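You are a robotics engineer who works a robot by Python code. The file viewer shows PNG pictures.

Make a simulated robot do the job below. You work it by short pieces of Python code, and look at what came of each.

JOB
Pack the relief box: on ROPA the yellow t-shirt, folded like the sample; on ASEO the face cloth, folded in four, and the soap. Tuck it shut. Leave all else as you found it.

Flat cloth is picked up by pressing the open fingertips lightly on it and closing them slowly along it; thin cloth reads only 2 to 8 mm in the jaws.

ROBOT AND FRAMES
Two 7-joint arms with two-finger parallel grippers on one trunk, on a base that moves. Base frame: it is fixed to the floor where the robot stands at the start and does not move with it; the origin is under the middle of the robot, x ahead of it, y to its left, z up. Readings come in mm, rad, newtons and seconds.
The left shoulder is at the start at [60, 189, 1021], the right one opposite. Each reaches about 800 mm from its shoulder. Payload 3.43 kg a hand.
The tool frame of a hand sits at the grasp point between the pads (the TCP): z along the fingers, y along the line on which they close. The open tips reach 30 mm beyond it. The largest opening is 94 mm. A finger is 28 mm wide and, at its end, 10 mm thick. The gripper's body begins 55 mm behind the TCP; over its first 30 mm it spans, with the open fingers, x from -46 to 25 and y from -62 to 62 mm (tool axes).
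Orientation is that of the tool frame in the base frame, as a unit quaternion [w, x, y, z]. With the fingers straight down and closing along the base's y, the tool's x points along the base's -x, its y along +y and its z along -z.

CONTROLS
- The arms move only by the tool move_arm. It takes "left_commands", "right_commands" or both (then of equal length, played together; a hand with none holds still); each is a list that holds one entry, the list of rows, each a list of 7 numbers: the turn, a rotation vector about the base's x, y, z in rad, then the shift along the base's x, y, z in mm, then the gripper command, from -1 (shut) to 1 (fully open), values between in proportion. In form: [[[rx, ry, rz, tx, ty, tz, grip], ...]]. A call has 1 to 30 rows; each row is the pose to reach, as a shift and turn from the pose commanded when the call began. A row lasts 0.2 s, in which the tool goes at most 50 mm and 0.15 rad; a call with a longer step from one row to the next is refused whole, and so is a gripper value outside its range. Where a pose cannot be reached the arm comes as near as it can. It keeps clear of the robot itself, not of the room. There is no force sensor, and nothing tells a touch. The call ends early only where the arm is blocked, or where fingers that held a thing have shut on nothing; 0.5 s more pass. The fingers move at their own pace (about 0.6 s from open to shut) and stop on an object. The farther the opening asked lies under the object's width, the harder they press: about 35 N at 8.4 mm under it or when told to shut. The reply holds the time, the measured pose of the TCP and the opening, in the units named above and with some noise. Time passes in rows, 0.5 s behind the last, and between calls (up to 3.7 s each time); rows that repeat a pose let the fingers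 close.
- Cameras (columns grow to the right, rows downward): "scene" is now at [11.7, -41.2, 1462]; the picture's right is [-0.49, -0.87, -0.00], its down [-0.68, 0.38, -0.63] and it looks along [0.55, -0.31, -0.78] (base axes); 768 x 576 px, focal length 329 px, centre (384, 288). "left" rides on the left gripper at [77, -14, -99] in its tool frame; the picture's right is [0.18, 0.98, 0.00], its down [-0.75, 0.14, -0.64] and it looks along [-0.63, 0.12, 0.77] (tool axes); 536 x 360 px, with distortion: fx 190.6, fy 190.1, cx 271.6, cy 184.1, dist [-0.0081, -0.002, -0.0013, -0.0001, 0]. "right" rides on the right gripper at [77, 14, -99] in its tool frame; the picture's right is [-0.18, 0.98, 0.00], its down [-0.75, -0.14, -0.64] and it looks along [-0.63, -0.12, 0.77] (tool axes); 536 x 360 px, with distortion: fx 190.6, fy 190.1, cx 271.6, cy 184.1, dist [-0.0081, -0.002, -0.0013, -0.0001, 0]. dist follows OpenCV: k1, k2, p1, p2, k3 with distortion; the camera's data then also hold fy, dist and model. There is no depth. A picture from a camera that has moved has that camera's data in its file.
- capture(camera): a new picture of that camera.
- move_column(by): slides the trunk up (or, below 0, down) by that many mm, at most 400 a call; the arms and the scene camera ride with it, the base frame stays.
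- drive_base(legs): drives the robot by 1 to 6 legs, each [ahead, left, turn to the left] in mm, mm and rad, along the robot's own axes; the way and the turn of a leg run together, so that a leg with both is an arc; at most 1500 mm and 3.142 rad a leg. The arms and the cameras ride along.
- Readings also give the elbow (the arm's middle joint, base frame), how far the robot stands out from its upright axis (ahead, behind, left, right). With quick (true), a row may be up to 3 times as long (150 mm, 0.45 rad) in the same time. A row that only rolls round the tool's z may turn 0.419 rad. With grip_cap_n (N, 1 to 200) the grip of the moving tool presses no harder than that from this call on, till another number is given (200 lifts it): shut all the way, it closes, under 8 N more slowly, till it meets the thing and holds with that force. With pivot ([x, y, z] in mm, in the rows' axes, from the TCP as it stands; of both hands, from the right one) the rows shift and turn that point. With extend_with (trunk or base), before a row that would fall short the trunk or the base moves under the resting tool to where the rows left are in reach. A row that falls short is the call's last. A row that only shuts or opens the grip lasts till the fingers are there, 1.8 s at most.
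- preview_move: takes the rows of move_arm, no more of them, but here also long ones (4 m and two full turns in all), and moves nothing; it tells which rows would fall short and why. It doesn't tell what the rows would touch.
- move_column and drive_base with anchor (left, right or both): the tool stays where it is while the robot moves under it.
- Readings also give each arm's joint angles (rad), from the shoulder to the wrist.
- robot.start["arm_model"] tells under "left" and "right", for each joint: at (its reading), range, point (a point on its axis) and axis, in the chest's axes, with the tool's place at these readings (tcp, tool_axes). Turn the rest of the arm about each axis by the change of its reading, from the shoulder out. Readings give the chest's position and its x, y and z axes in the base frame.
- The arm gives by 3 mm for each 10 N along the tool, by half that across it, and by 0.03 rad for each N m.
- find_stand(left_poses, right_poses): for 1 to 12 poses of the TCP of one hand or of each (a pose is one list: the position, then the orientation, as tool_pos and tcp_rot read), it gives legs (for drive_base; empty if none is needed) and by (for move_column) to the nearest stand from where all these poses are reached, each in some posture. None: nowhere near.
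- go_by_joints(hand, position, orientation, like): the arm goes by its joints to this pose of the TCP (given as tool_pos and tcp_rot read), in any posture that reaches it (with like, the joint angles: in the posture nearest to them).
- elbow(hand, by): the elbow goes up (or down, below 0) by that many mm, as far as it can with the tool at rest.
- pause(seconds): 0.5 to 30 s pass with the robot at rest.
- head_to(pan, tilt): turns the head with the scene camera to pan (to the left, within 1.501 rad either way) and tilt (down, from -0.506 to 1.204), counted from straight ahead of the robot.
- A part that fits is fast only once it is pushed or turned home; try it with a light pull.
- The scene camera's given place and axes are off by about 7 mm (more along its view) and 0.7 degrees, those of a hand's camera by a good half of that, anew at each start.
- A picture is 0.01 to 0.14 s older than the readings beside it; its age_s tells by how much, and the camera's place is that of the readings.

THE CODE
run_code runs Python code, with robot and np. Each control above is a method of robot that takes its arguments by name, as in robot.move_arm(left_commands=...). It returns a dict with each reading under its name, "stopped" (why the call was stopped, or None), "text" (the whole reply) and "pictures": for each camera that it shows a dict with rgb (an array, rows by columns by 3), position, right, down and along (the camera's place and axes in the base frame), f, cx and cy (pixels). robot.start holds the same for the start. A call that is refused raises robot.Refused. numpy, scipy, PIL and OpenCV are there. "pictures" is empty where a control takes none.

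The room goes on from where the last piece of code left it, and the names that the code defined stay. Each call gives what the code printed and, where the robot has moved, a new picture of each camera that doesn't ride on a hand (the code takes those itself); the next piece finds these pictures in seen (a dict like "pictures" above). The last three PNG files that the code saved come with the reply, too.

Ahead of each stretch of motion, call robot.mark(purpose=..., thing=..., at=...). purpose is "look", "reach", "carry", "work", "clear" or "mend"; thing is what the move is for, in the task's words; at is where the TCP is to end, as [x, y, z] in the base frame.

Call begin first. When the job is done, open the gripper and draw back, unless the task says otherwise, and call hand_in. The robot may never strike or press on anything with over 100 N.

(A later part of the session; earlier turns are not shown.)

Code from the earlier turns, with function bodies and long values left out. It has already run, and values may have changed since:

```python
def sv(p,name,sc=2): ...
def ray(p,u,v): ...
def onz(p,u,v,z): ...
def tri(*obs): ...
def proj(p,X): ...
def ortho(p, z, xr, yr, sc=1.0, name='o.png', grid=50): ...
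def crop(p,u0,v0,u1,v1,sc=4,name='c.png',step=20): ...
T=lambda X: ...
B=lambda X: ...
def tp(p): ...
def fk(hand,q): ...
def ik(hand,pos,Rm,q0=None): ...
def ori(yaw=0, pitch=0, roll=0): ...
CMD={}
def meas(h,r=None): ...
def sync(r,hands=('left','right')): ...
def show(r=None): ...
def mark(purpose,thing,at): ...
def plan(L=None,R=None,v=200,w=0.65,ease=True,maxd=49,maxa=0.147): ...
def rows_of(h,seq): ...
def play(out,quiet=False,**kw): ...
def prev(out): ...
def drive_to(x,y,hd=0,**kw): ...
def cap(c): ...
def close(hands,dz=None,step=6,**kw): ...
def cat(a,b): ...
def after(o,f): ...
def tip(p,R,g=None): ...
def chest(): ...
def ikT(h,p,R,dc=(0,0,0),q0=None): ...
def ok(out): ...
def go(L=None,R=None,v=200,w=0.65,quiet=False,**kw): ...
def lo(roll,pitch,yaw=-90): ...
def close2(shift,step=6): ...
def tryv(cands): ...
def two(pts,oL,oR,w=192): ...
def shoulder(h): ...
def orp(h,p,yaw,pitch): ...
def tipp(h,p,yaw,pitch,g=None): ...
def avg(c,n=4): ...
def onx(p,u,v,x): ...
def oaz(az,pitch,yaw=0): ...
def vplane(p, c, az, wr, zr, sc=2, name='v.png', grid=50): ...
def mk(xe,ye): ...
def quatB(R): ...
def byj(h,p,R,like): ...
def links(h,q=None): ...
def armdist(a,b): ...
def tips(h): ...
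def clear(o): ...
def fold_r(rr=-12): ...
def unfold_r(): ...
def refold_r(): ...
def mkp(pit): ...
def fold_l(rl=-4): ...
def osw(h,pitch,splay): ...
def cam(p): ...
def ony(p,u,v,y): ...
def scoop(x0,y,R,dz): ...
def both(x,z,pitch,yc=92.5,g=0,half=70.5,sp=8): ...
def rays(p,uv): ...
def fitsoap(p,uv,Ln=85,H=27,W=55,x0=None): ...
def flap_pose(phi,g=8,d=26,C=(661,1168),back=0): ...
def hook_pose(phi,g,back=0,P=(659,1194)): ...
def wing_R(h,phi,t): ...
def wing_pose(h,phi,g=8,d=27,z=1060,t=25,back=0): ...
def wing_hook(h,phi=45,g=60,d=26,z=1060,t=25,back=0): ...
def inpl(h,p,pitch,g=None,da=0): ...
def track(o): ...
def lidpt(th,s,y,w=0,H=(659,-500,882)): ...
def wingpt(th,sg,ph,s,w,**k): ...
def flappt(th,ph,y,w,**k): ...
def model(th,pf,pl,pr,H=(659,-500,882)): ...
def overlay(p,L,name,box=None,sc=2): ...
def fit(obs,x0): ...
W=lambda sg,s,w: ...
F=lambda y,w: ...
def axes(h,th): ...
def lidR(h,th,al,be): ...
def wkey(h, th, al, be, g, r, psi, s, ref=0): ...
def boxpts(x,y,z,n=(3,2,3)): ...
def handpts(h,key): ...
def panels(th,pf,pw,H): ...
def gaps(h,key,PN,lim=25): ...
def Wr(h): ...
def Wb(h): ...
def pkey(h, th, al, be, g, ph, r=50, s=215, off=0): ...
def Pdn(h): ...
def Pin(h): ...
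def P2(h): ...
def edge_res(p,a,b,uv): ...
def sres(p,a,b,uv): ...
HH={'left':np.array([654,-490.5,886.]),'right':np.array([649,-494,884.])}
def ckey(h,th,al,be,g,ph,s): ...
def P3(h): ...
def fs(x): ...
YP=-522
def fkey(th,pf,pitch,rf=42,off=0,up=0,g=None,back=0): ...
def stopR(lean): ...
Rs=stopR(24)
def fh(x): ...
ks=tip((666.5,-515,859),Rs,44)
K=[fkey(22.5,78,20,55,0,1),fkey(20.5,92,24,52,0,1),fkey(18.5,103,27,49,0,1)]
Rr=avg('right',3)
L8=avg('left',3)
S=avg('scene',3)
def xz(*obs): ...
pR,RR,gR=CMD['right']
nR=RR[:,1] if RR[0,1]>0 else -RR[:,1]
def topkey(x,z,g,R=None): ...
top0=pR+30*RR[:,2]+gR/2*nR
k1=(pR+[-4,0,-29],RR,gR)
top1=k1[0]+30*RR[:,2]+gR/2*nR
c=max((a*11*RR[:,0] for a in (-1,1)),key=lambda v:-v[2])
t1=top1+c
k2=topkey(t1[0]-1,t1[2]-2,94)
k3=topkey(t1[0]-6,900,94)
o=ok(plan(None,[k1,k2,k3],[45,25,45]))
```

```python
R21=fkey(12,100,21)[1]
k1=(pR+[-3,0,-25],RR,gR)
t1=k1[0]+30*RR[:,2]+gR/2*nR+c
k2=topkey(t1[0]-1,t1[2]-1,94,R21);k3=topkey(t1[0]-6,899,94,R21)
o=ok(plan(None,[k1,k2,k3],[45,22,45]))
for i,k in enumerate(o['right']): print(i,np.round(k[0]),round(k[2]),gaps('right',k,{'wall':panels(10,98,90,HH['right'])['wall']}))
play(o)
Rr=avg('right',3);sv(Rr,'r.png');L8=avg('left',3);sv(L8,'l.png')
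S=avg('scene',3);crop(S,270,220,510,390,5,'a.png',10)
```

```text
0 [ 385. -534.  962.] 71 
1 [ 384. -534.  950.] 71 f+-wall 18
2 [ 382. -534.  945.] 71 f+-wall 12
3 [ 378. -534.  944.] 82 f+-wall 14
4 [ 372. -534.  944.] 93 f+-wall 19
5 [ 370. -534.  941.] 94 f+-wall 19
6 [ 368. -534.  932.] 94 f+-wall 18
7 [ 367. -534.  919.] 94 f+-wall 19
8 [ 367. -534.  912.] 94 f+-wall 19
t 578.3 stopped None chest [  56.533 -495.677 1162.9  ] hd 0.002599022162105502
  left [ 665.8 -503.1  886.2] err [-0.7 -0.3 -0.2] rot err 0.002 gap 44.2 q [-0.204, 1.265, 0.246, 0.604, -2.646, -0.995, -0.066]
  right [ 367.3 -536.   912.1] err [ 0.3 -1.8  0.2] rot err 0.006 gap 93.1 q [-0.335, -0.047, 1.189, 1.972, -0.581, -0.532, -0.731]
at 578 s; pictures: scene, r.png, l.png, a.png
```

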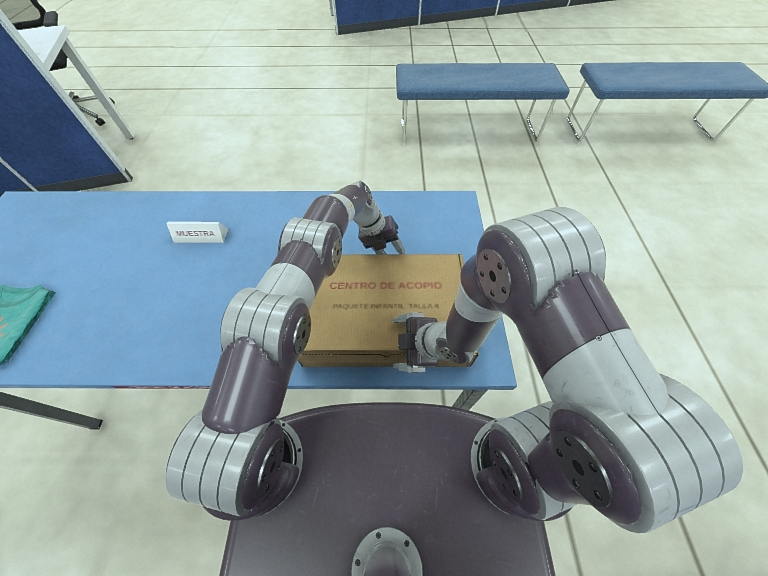

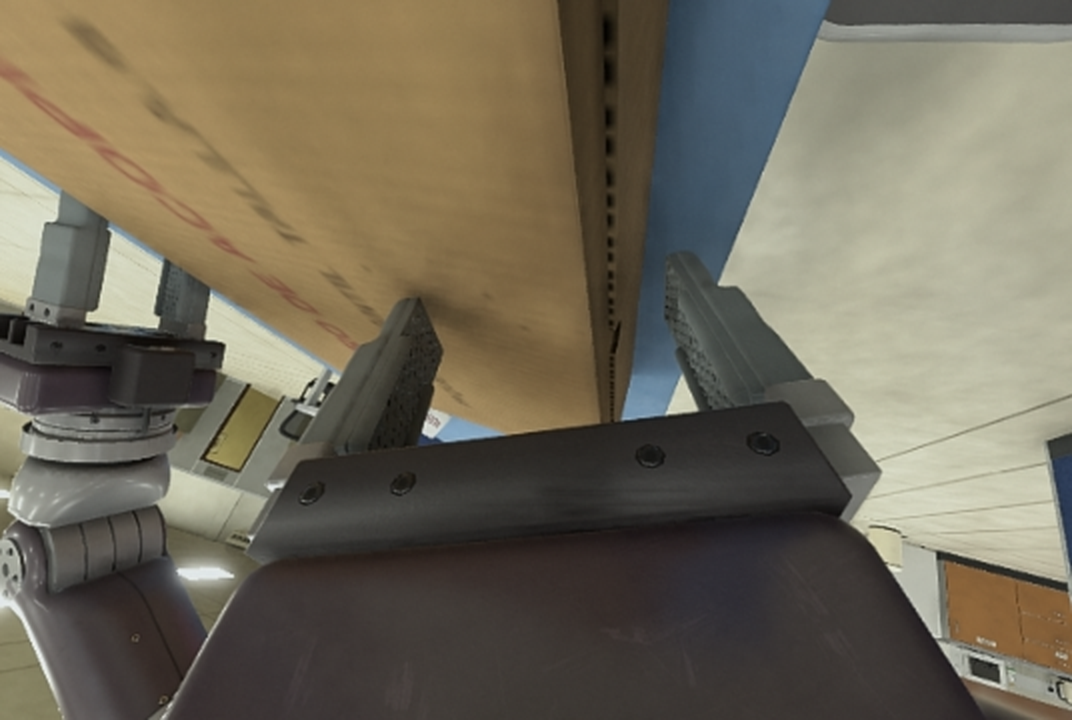

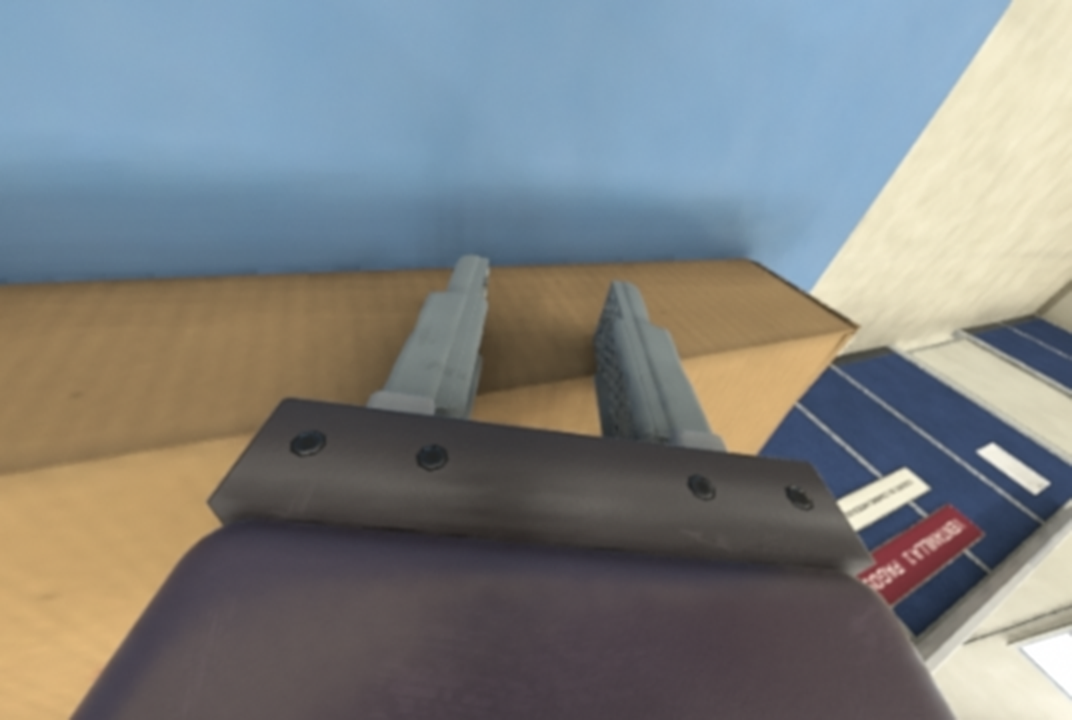

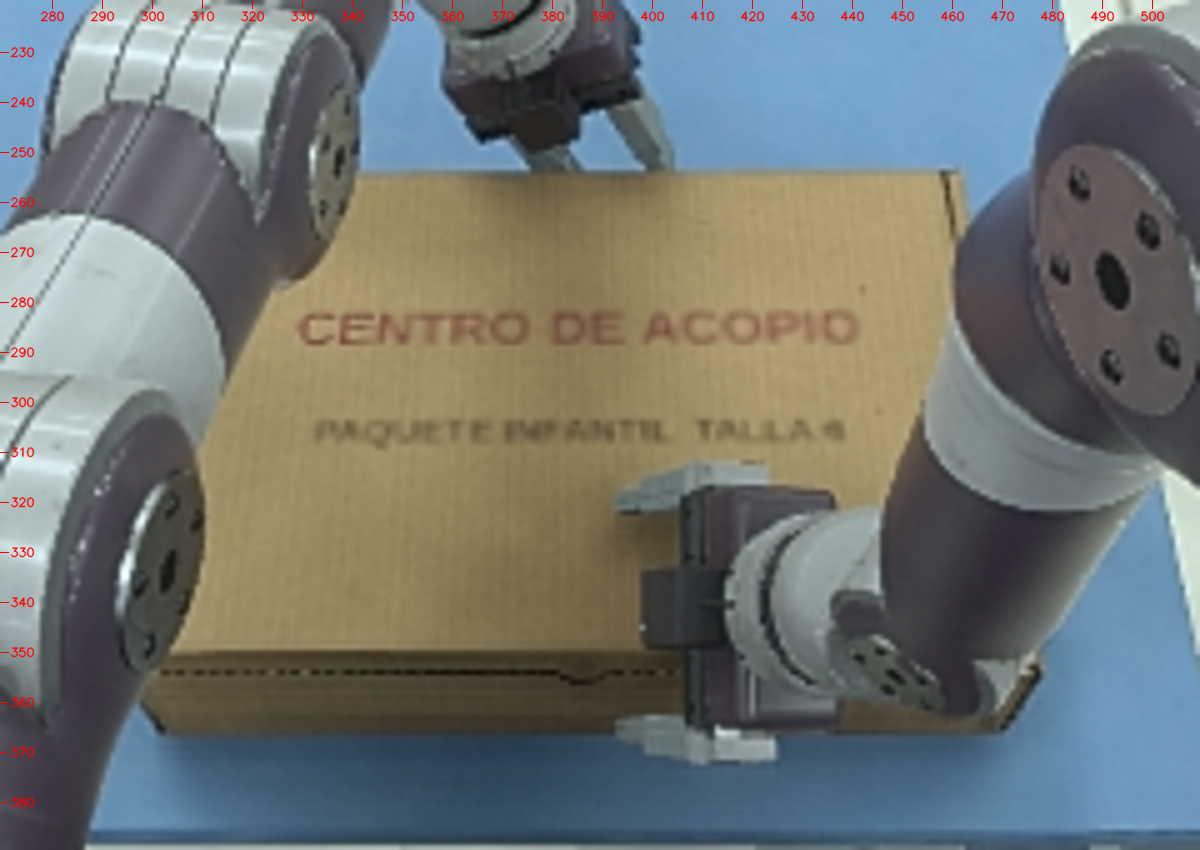

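```python
k4=topkey(t1[0]-7,881.5,94,R21)
mark('work','box lid',k4[0])
go(None,[k4],30)
Rr=avg('right',3);sv(Rr,'r.png');L8=avg('left',3);sv(L8,'l.png')
S=avg('scene',4);crop(S,270,220,510,390,5,'a.png',10)
```

```text
t 579.2 stopped None chest [  56.924 -495.762 1162.9  ] hd 0.002599022162105502
  left [ 666.2 -503.2  886.2] err [-0.3 -0.4 -0.2] rot err 0.002 gap 44.2 q [-0.204, 1.265, 0.246, 0.606, -2.646, -0.995, -0.066]
  right [ 366.3 -536.3  895.1] err [ 0.3 -2.1  0.7] rot err 0.006 gap 93.4 q [-0.339, -0.005, 1.244, 1.915, -0.539, -0.569, -0.775]
at 579 s; pictures: scene, r.png, l.png, a.png
```

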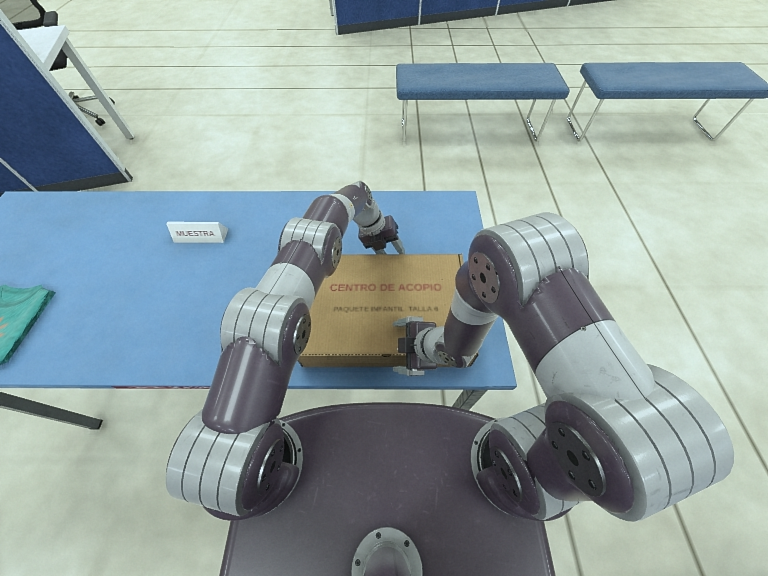

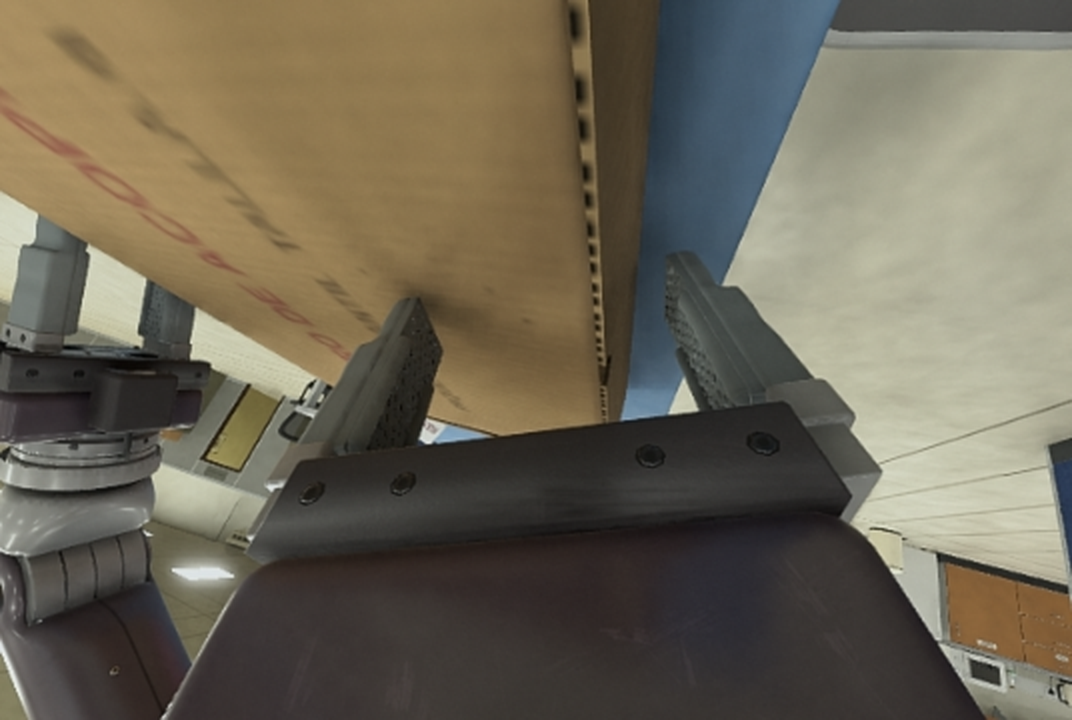

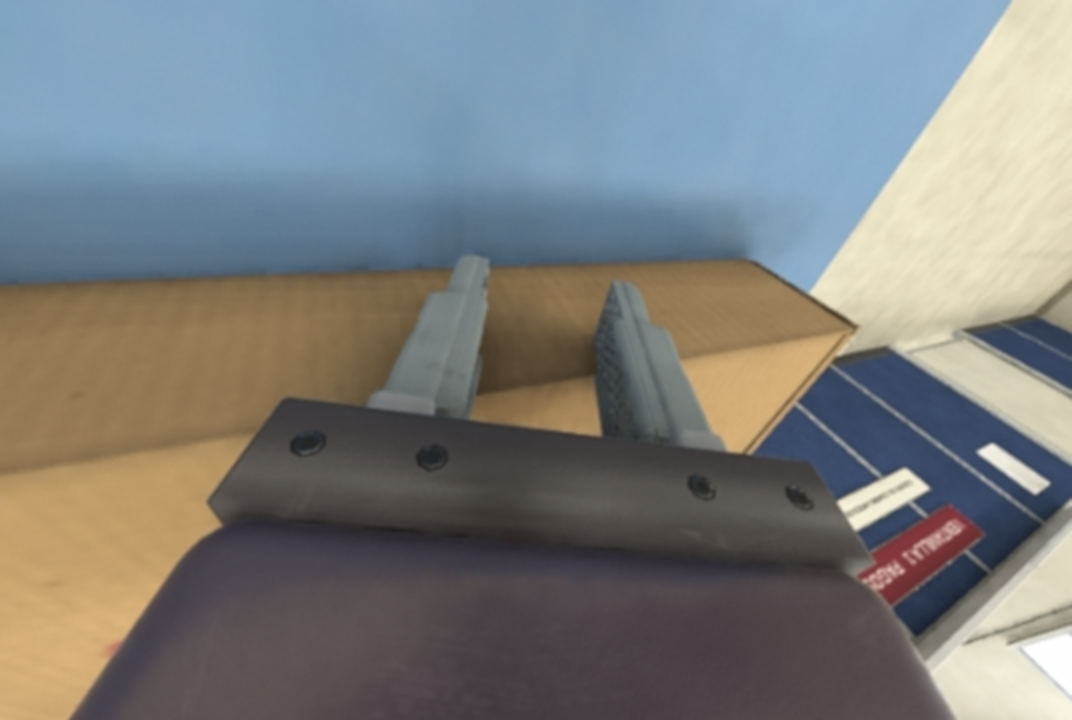

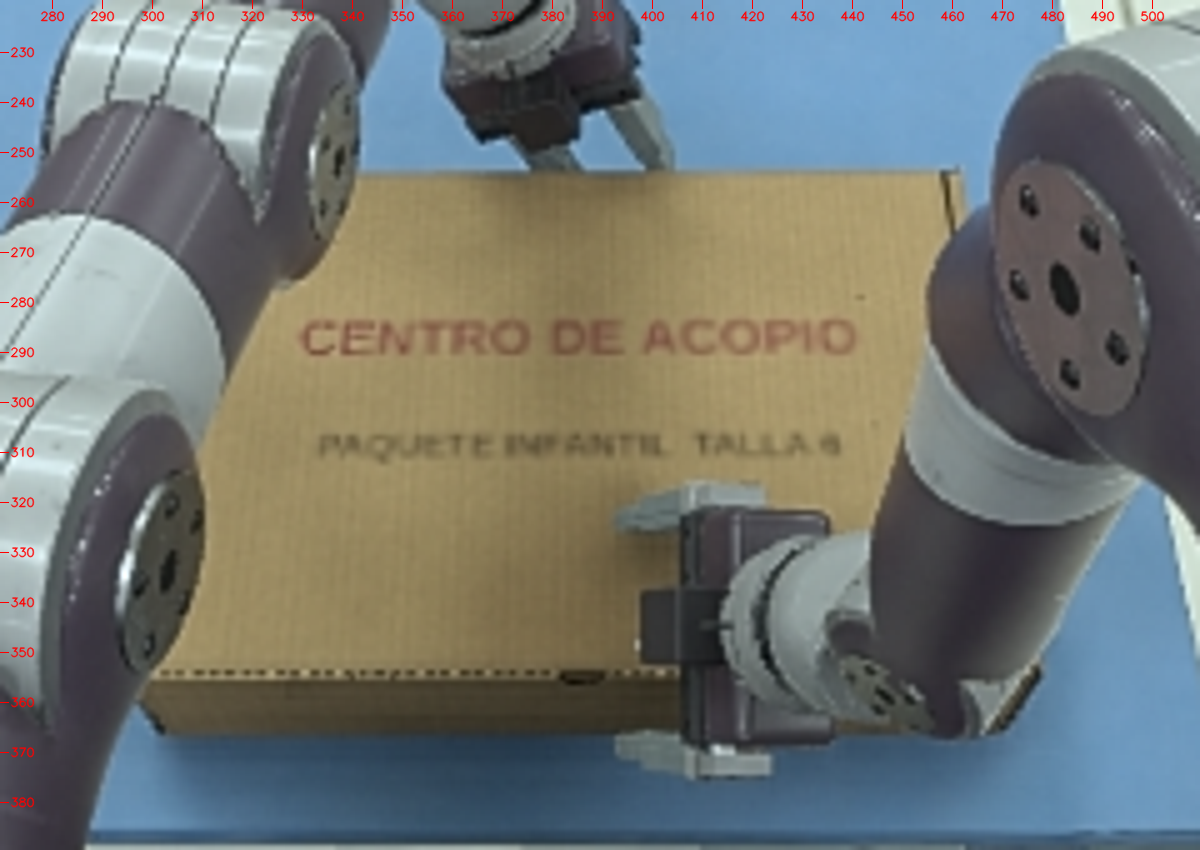

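```python
pR,RR,gR=CMD['right'];pL,RL,gL=CMD['left']
KR=[(pR+[-2,-3,30],RR,94),(pR+[0,-45,85],RR,94)]
KL=[(pL+[8,4,25],RL,52),(pL+[0,55,95],RL,70)]
mark('clear','box',KR[-1][0])
o=tryv([(KL,KR,[80,160])]);play(o)
Rr=avg('right',3);sv(Rr,'r.png');L8=avg('left',3);sv(L8,'l.png')
S=avg('scene',4);crop(S,270,220,510,390,5,'a.png',10)
```

```text
0 ok
t 581.2 stopped None chest [  56.728 -495.72  1162.9  ] hd 0.002599022162105502
  left [ 666.3 -448.3  981.1] err [-0.2 -0.5 -0.3] rot err 0.003 gap 70.1 q [-0.106, 1.004, 0.276, 0.761, -2.67, -1.101, -0.112]
  right [ 366.  -580.   979.2] err [-0.  -0.8 -0.2] rot err 0.004 gap 92.9 q [-0.112, -0.127, 0.846, 2.279, -0.984, -0.461, -0.525]
at 581 s; pictures: scene, r.png, l.png, a.png
```

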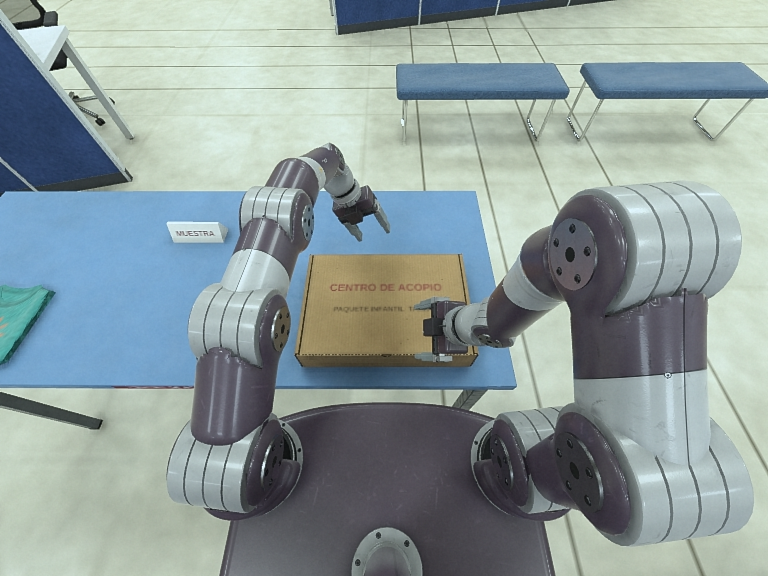

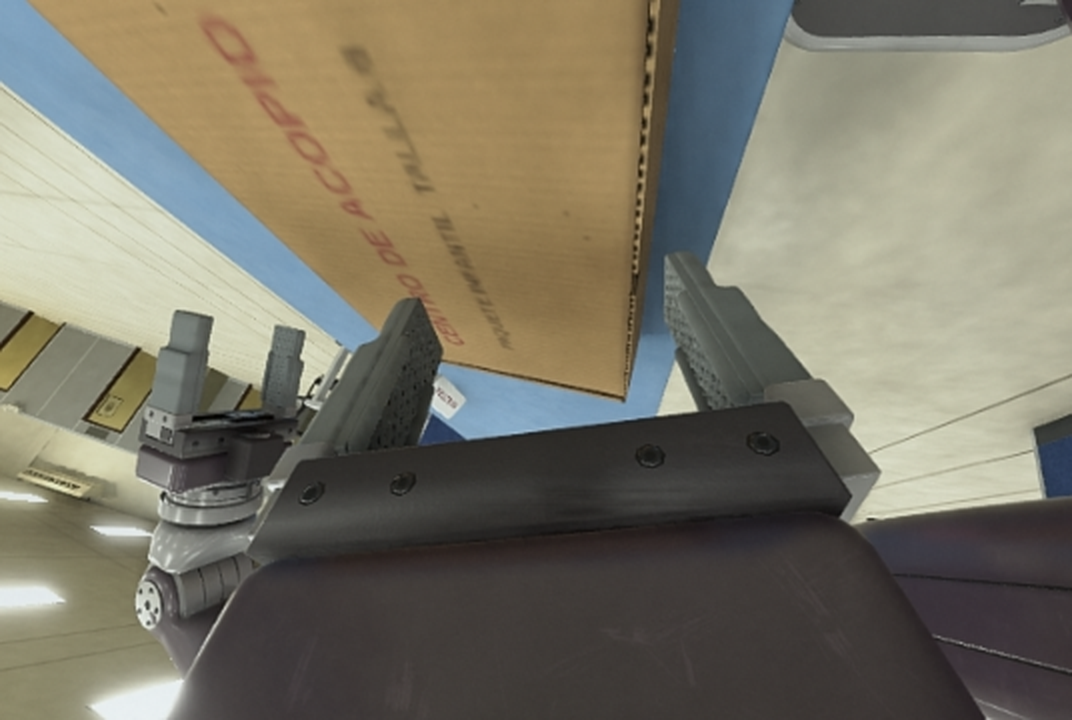

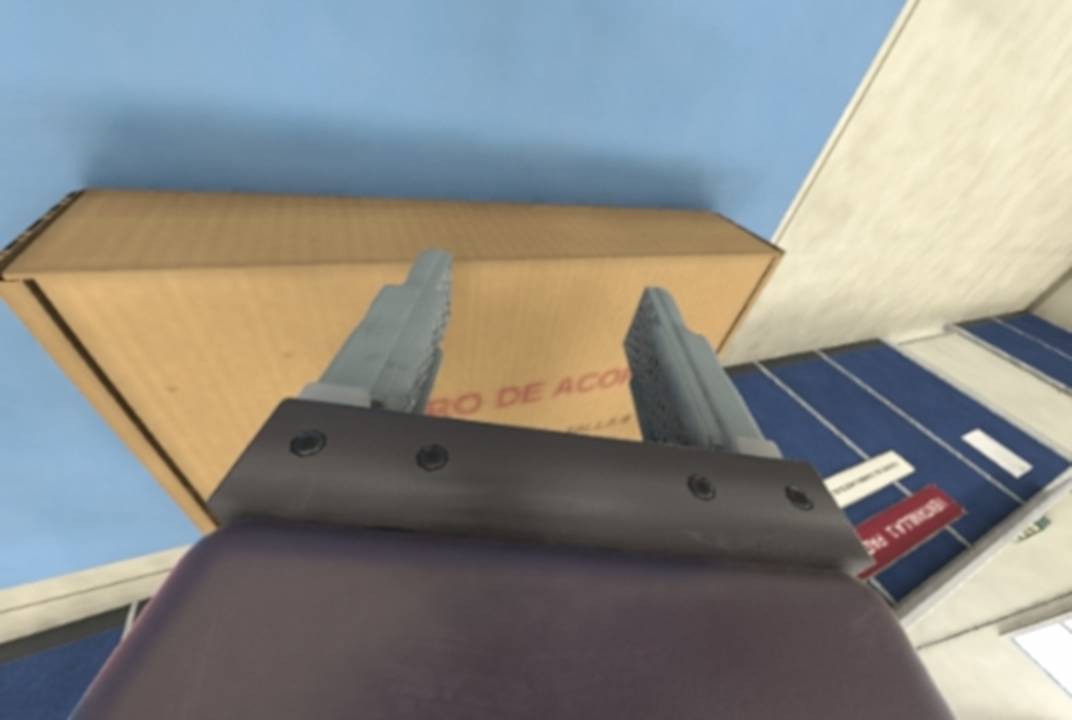

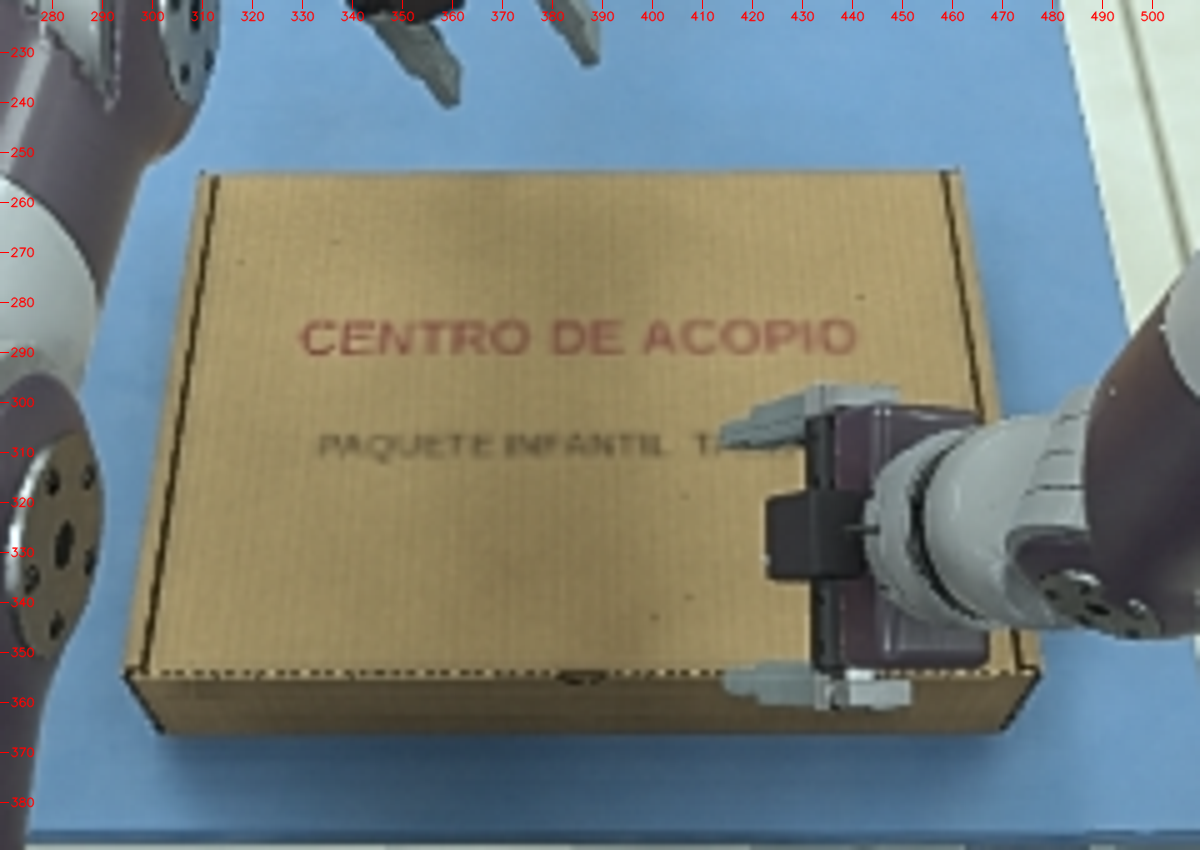

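```python
S_a=S
KL=[((620,-320,1040),RL,88),((520,-170,1070),RL,94)]
KR=[((385,-700,1030),RR,94),((420,-830,1065),RR,94)]
mark('clear','box',KR[-1][0])
o=tryv([(KL,KR,230)]);play(o)
S=avg('scene',5);sv(S,'s.png');crop(S,270,220,510,390,5,'a.png',10)
ortho(S,808,(300,900),(-800,760),0.9,'o.png',50)
```

```text
0 ok
t 583.3 stopped None chest [  56.457 -495.558 1161.   ] hd 0.0005990221621055003
  left [ 519.1 -170.7 1069.9] err [-0.9 -0.7 -0.1] rot err 0.005 gap 92.2 q [0.497, 0.442, 0.459, 1.244, -2.752, -1.234, -0.675]
  right [ 420.2 -830.3 1064.2] err [ 0.2 -0.3 -0.8] rot err 0.003 gap 92.9 q [0.771, 0.288, 0.164, 2.077, -2.365, -0.838, 0.124]
at 583 s; pictures: scene, s.png, a.png, o.png
```

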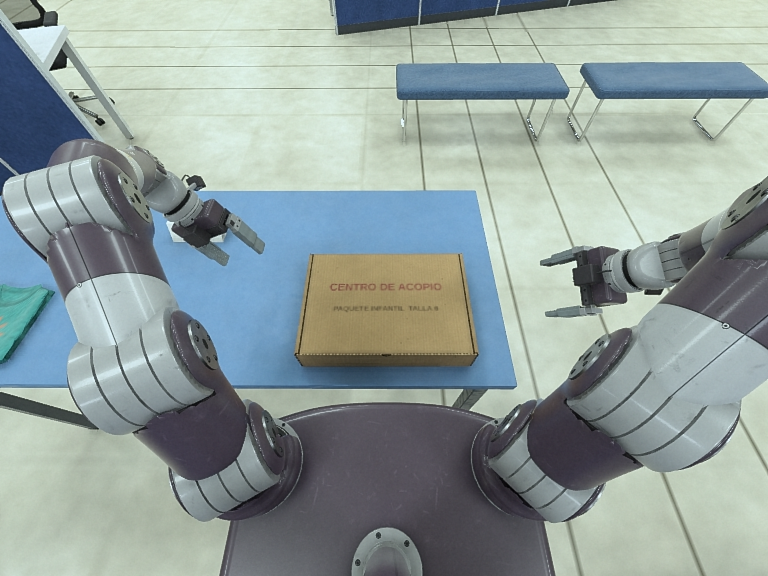

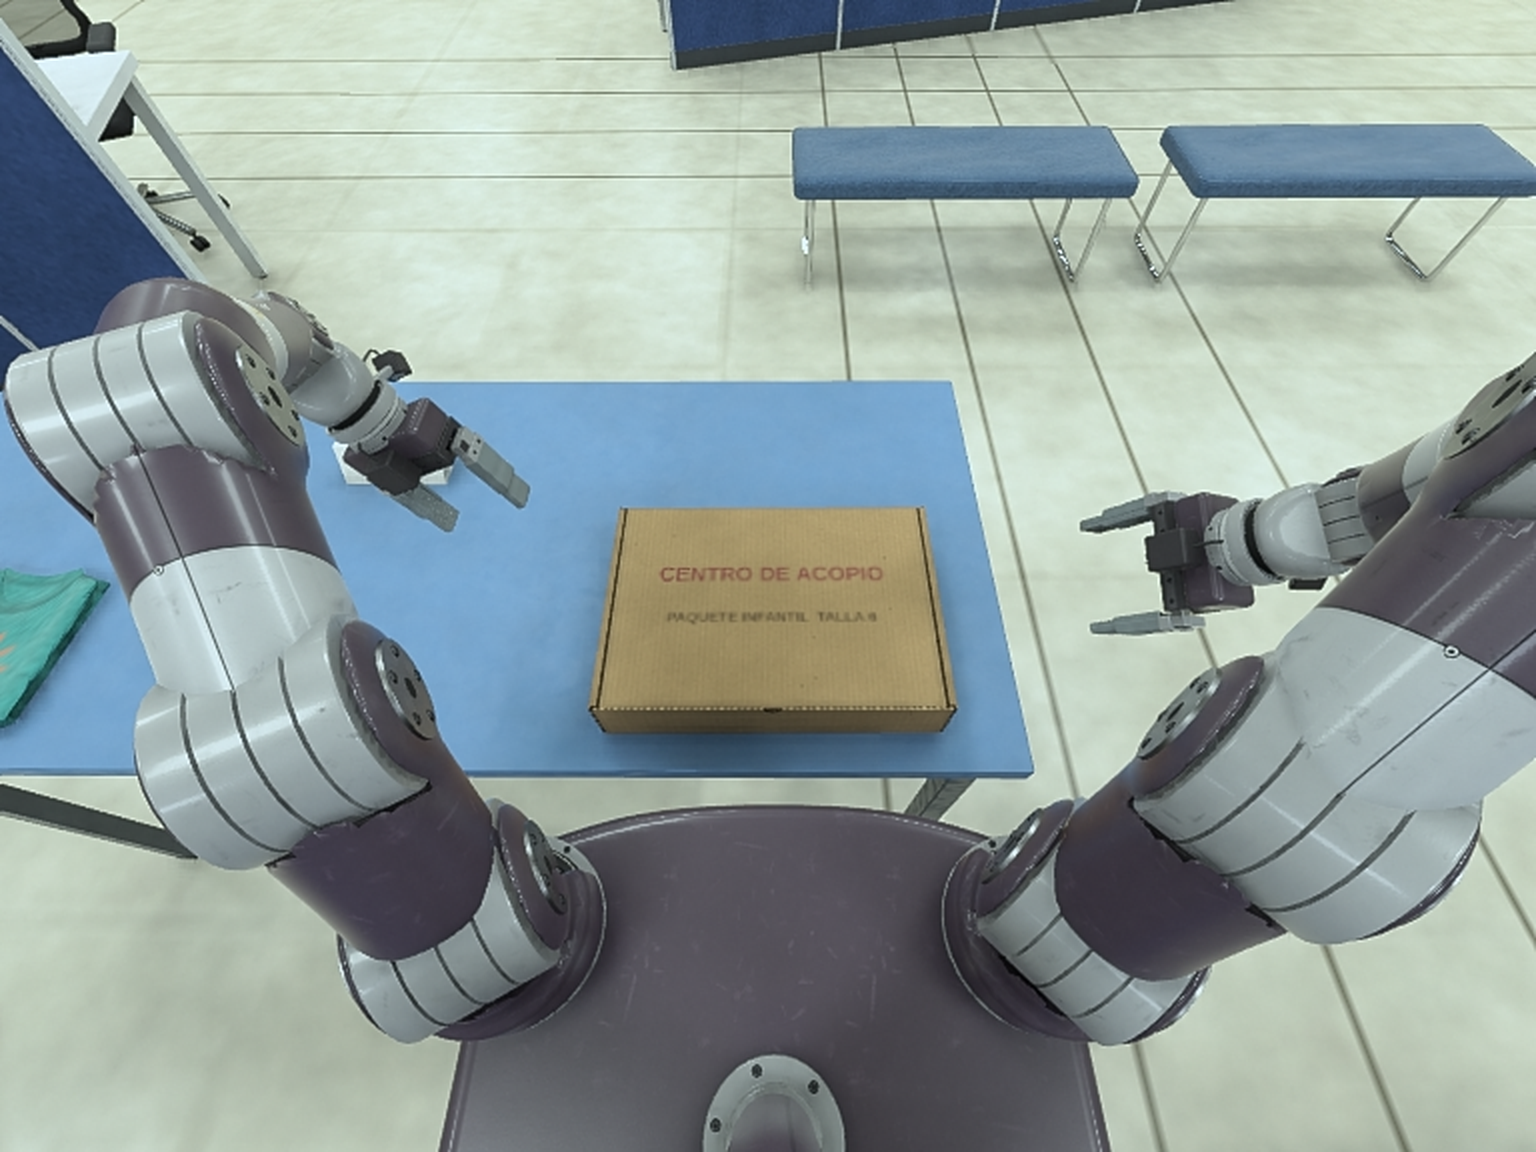

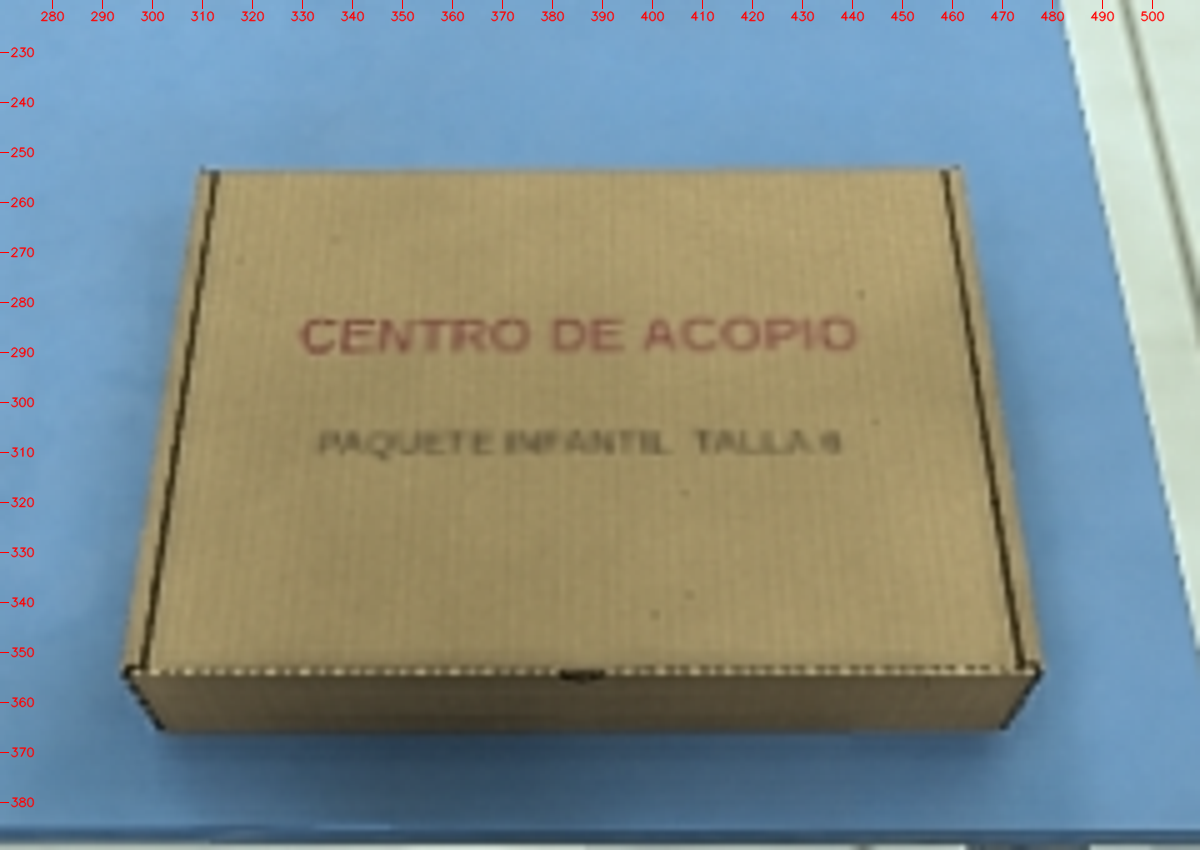

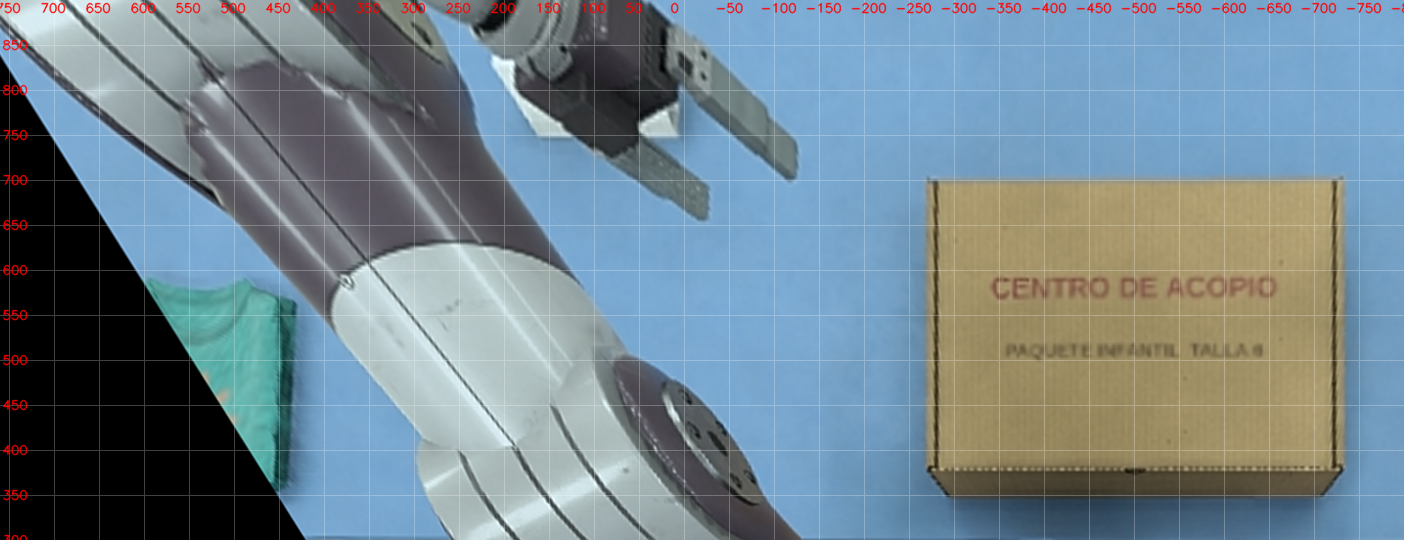

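Request:
hand_in()

```text
Handed in.
```

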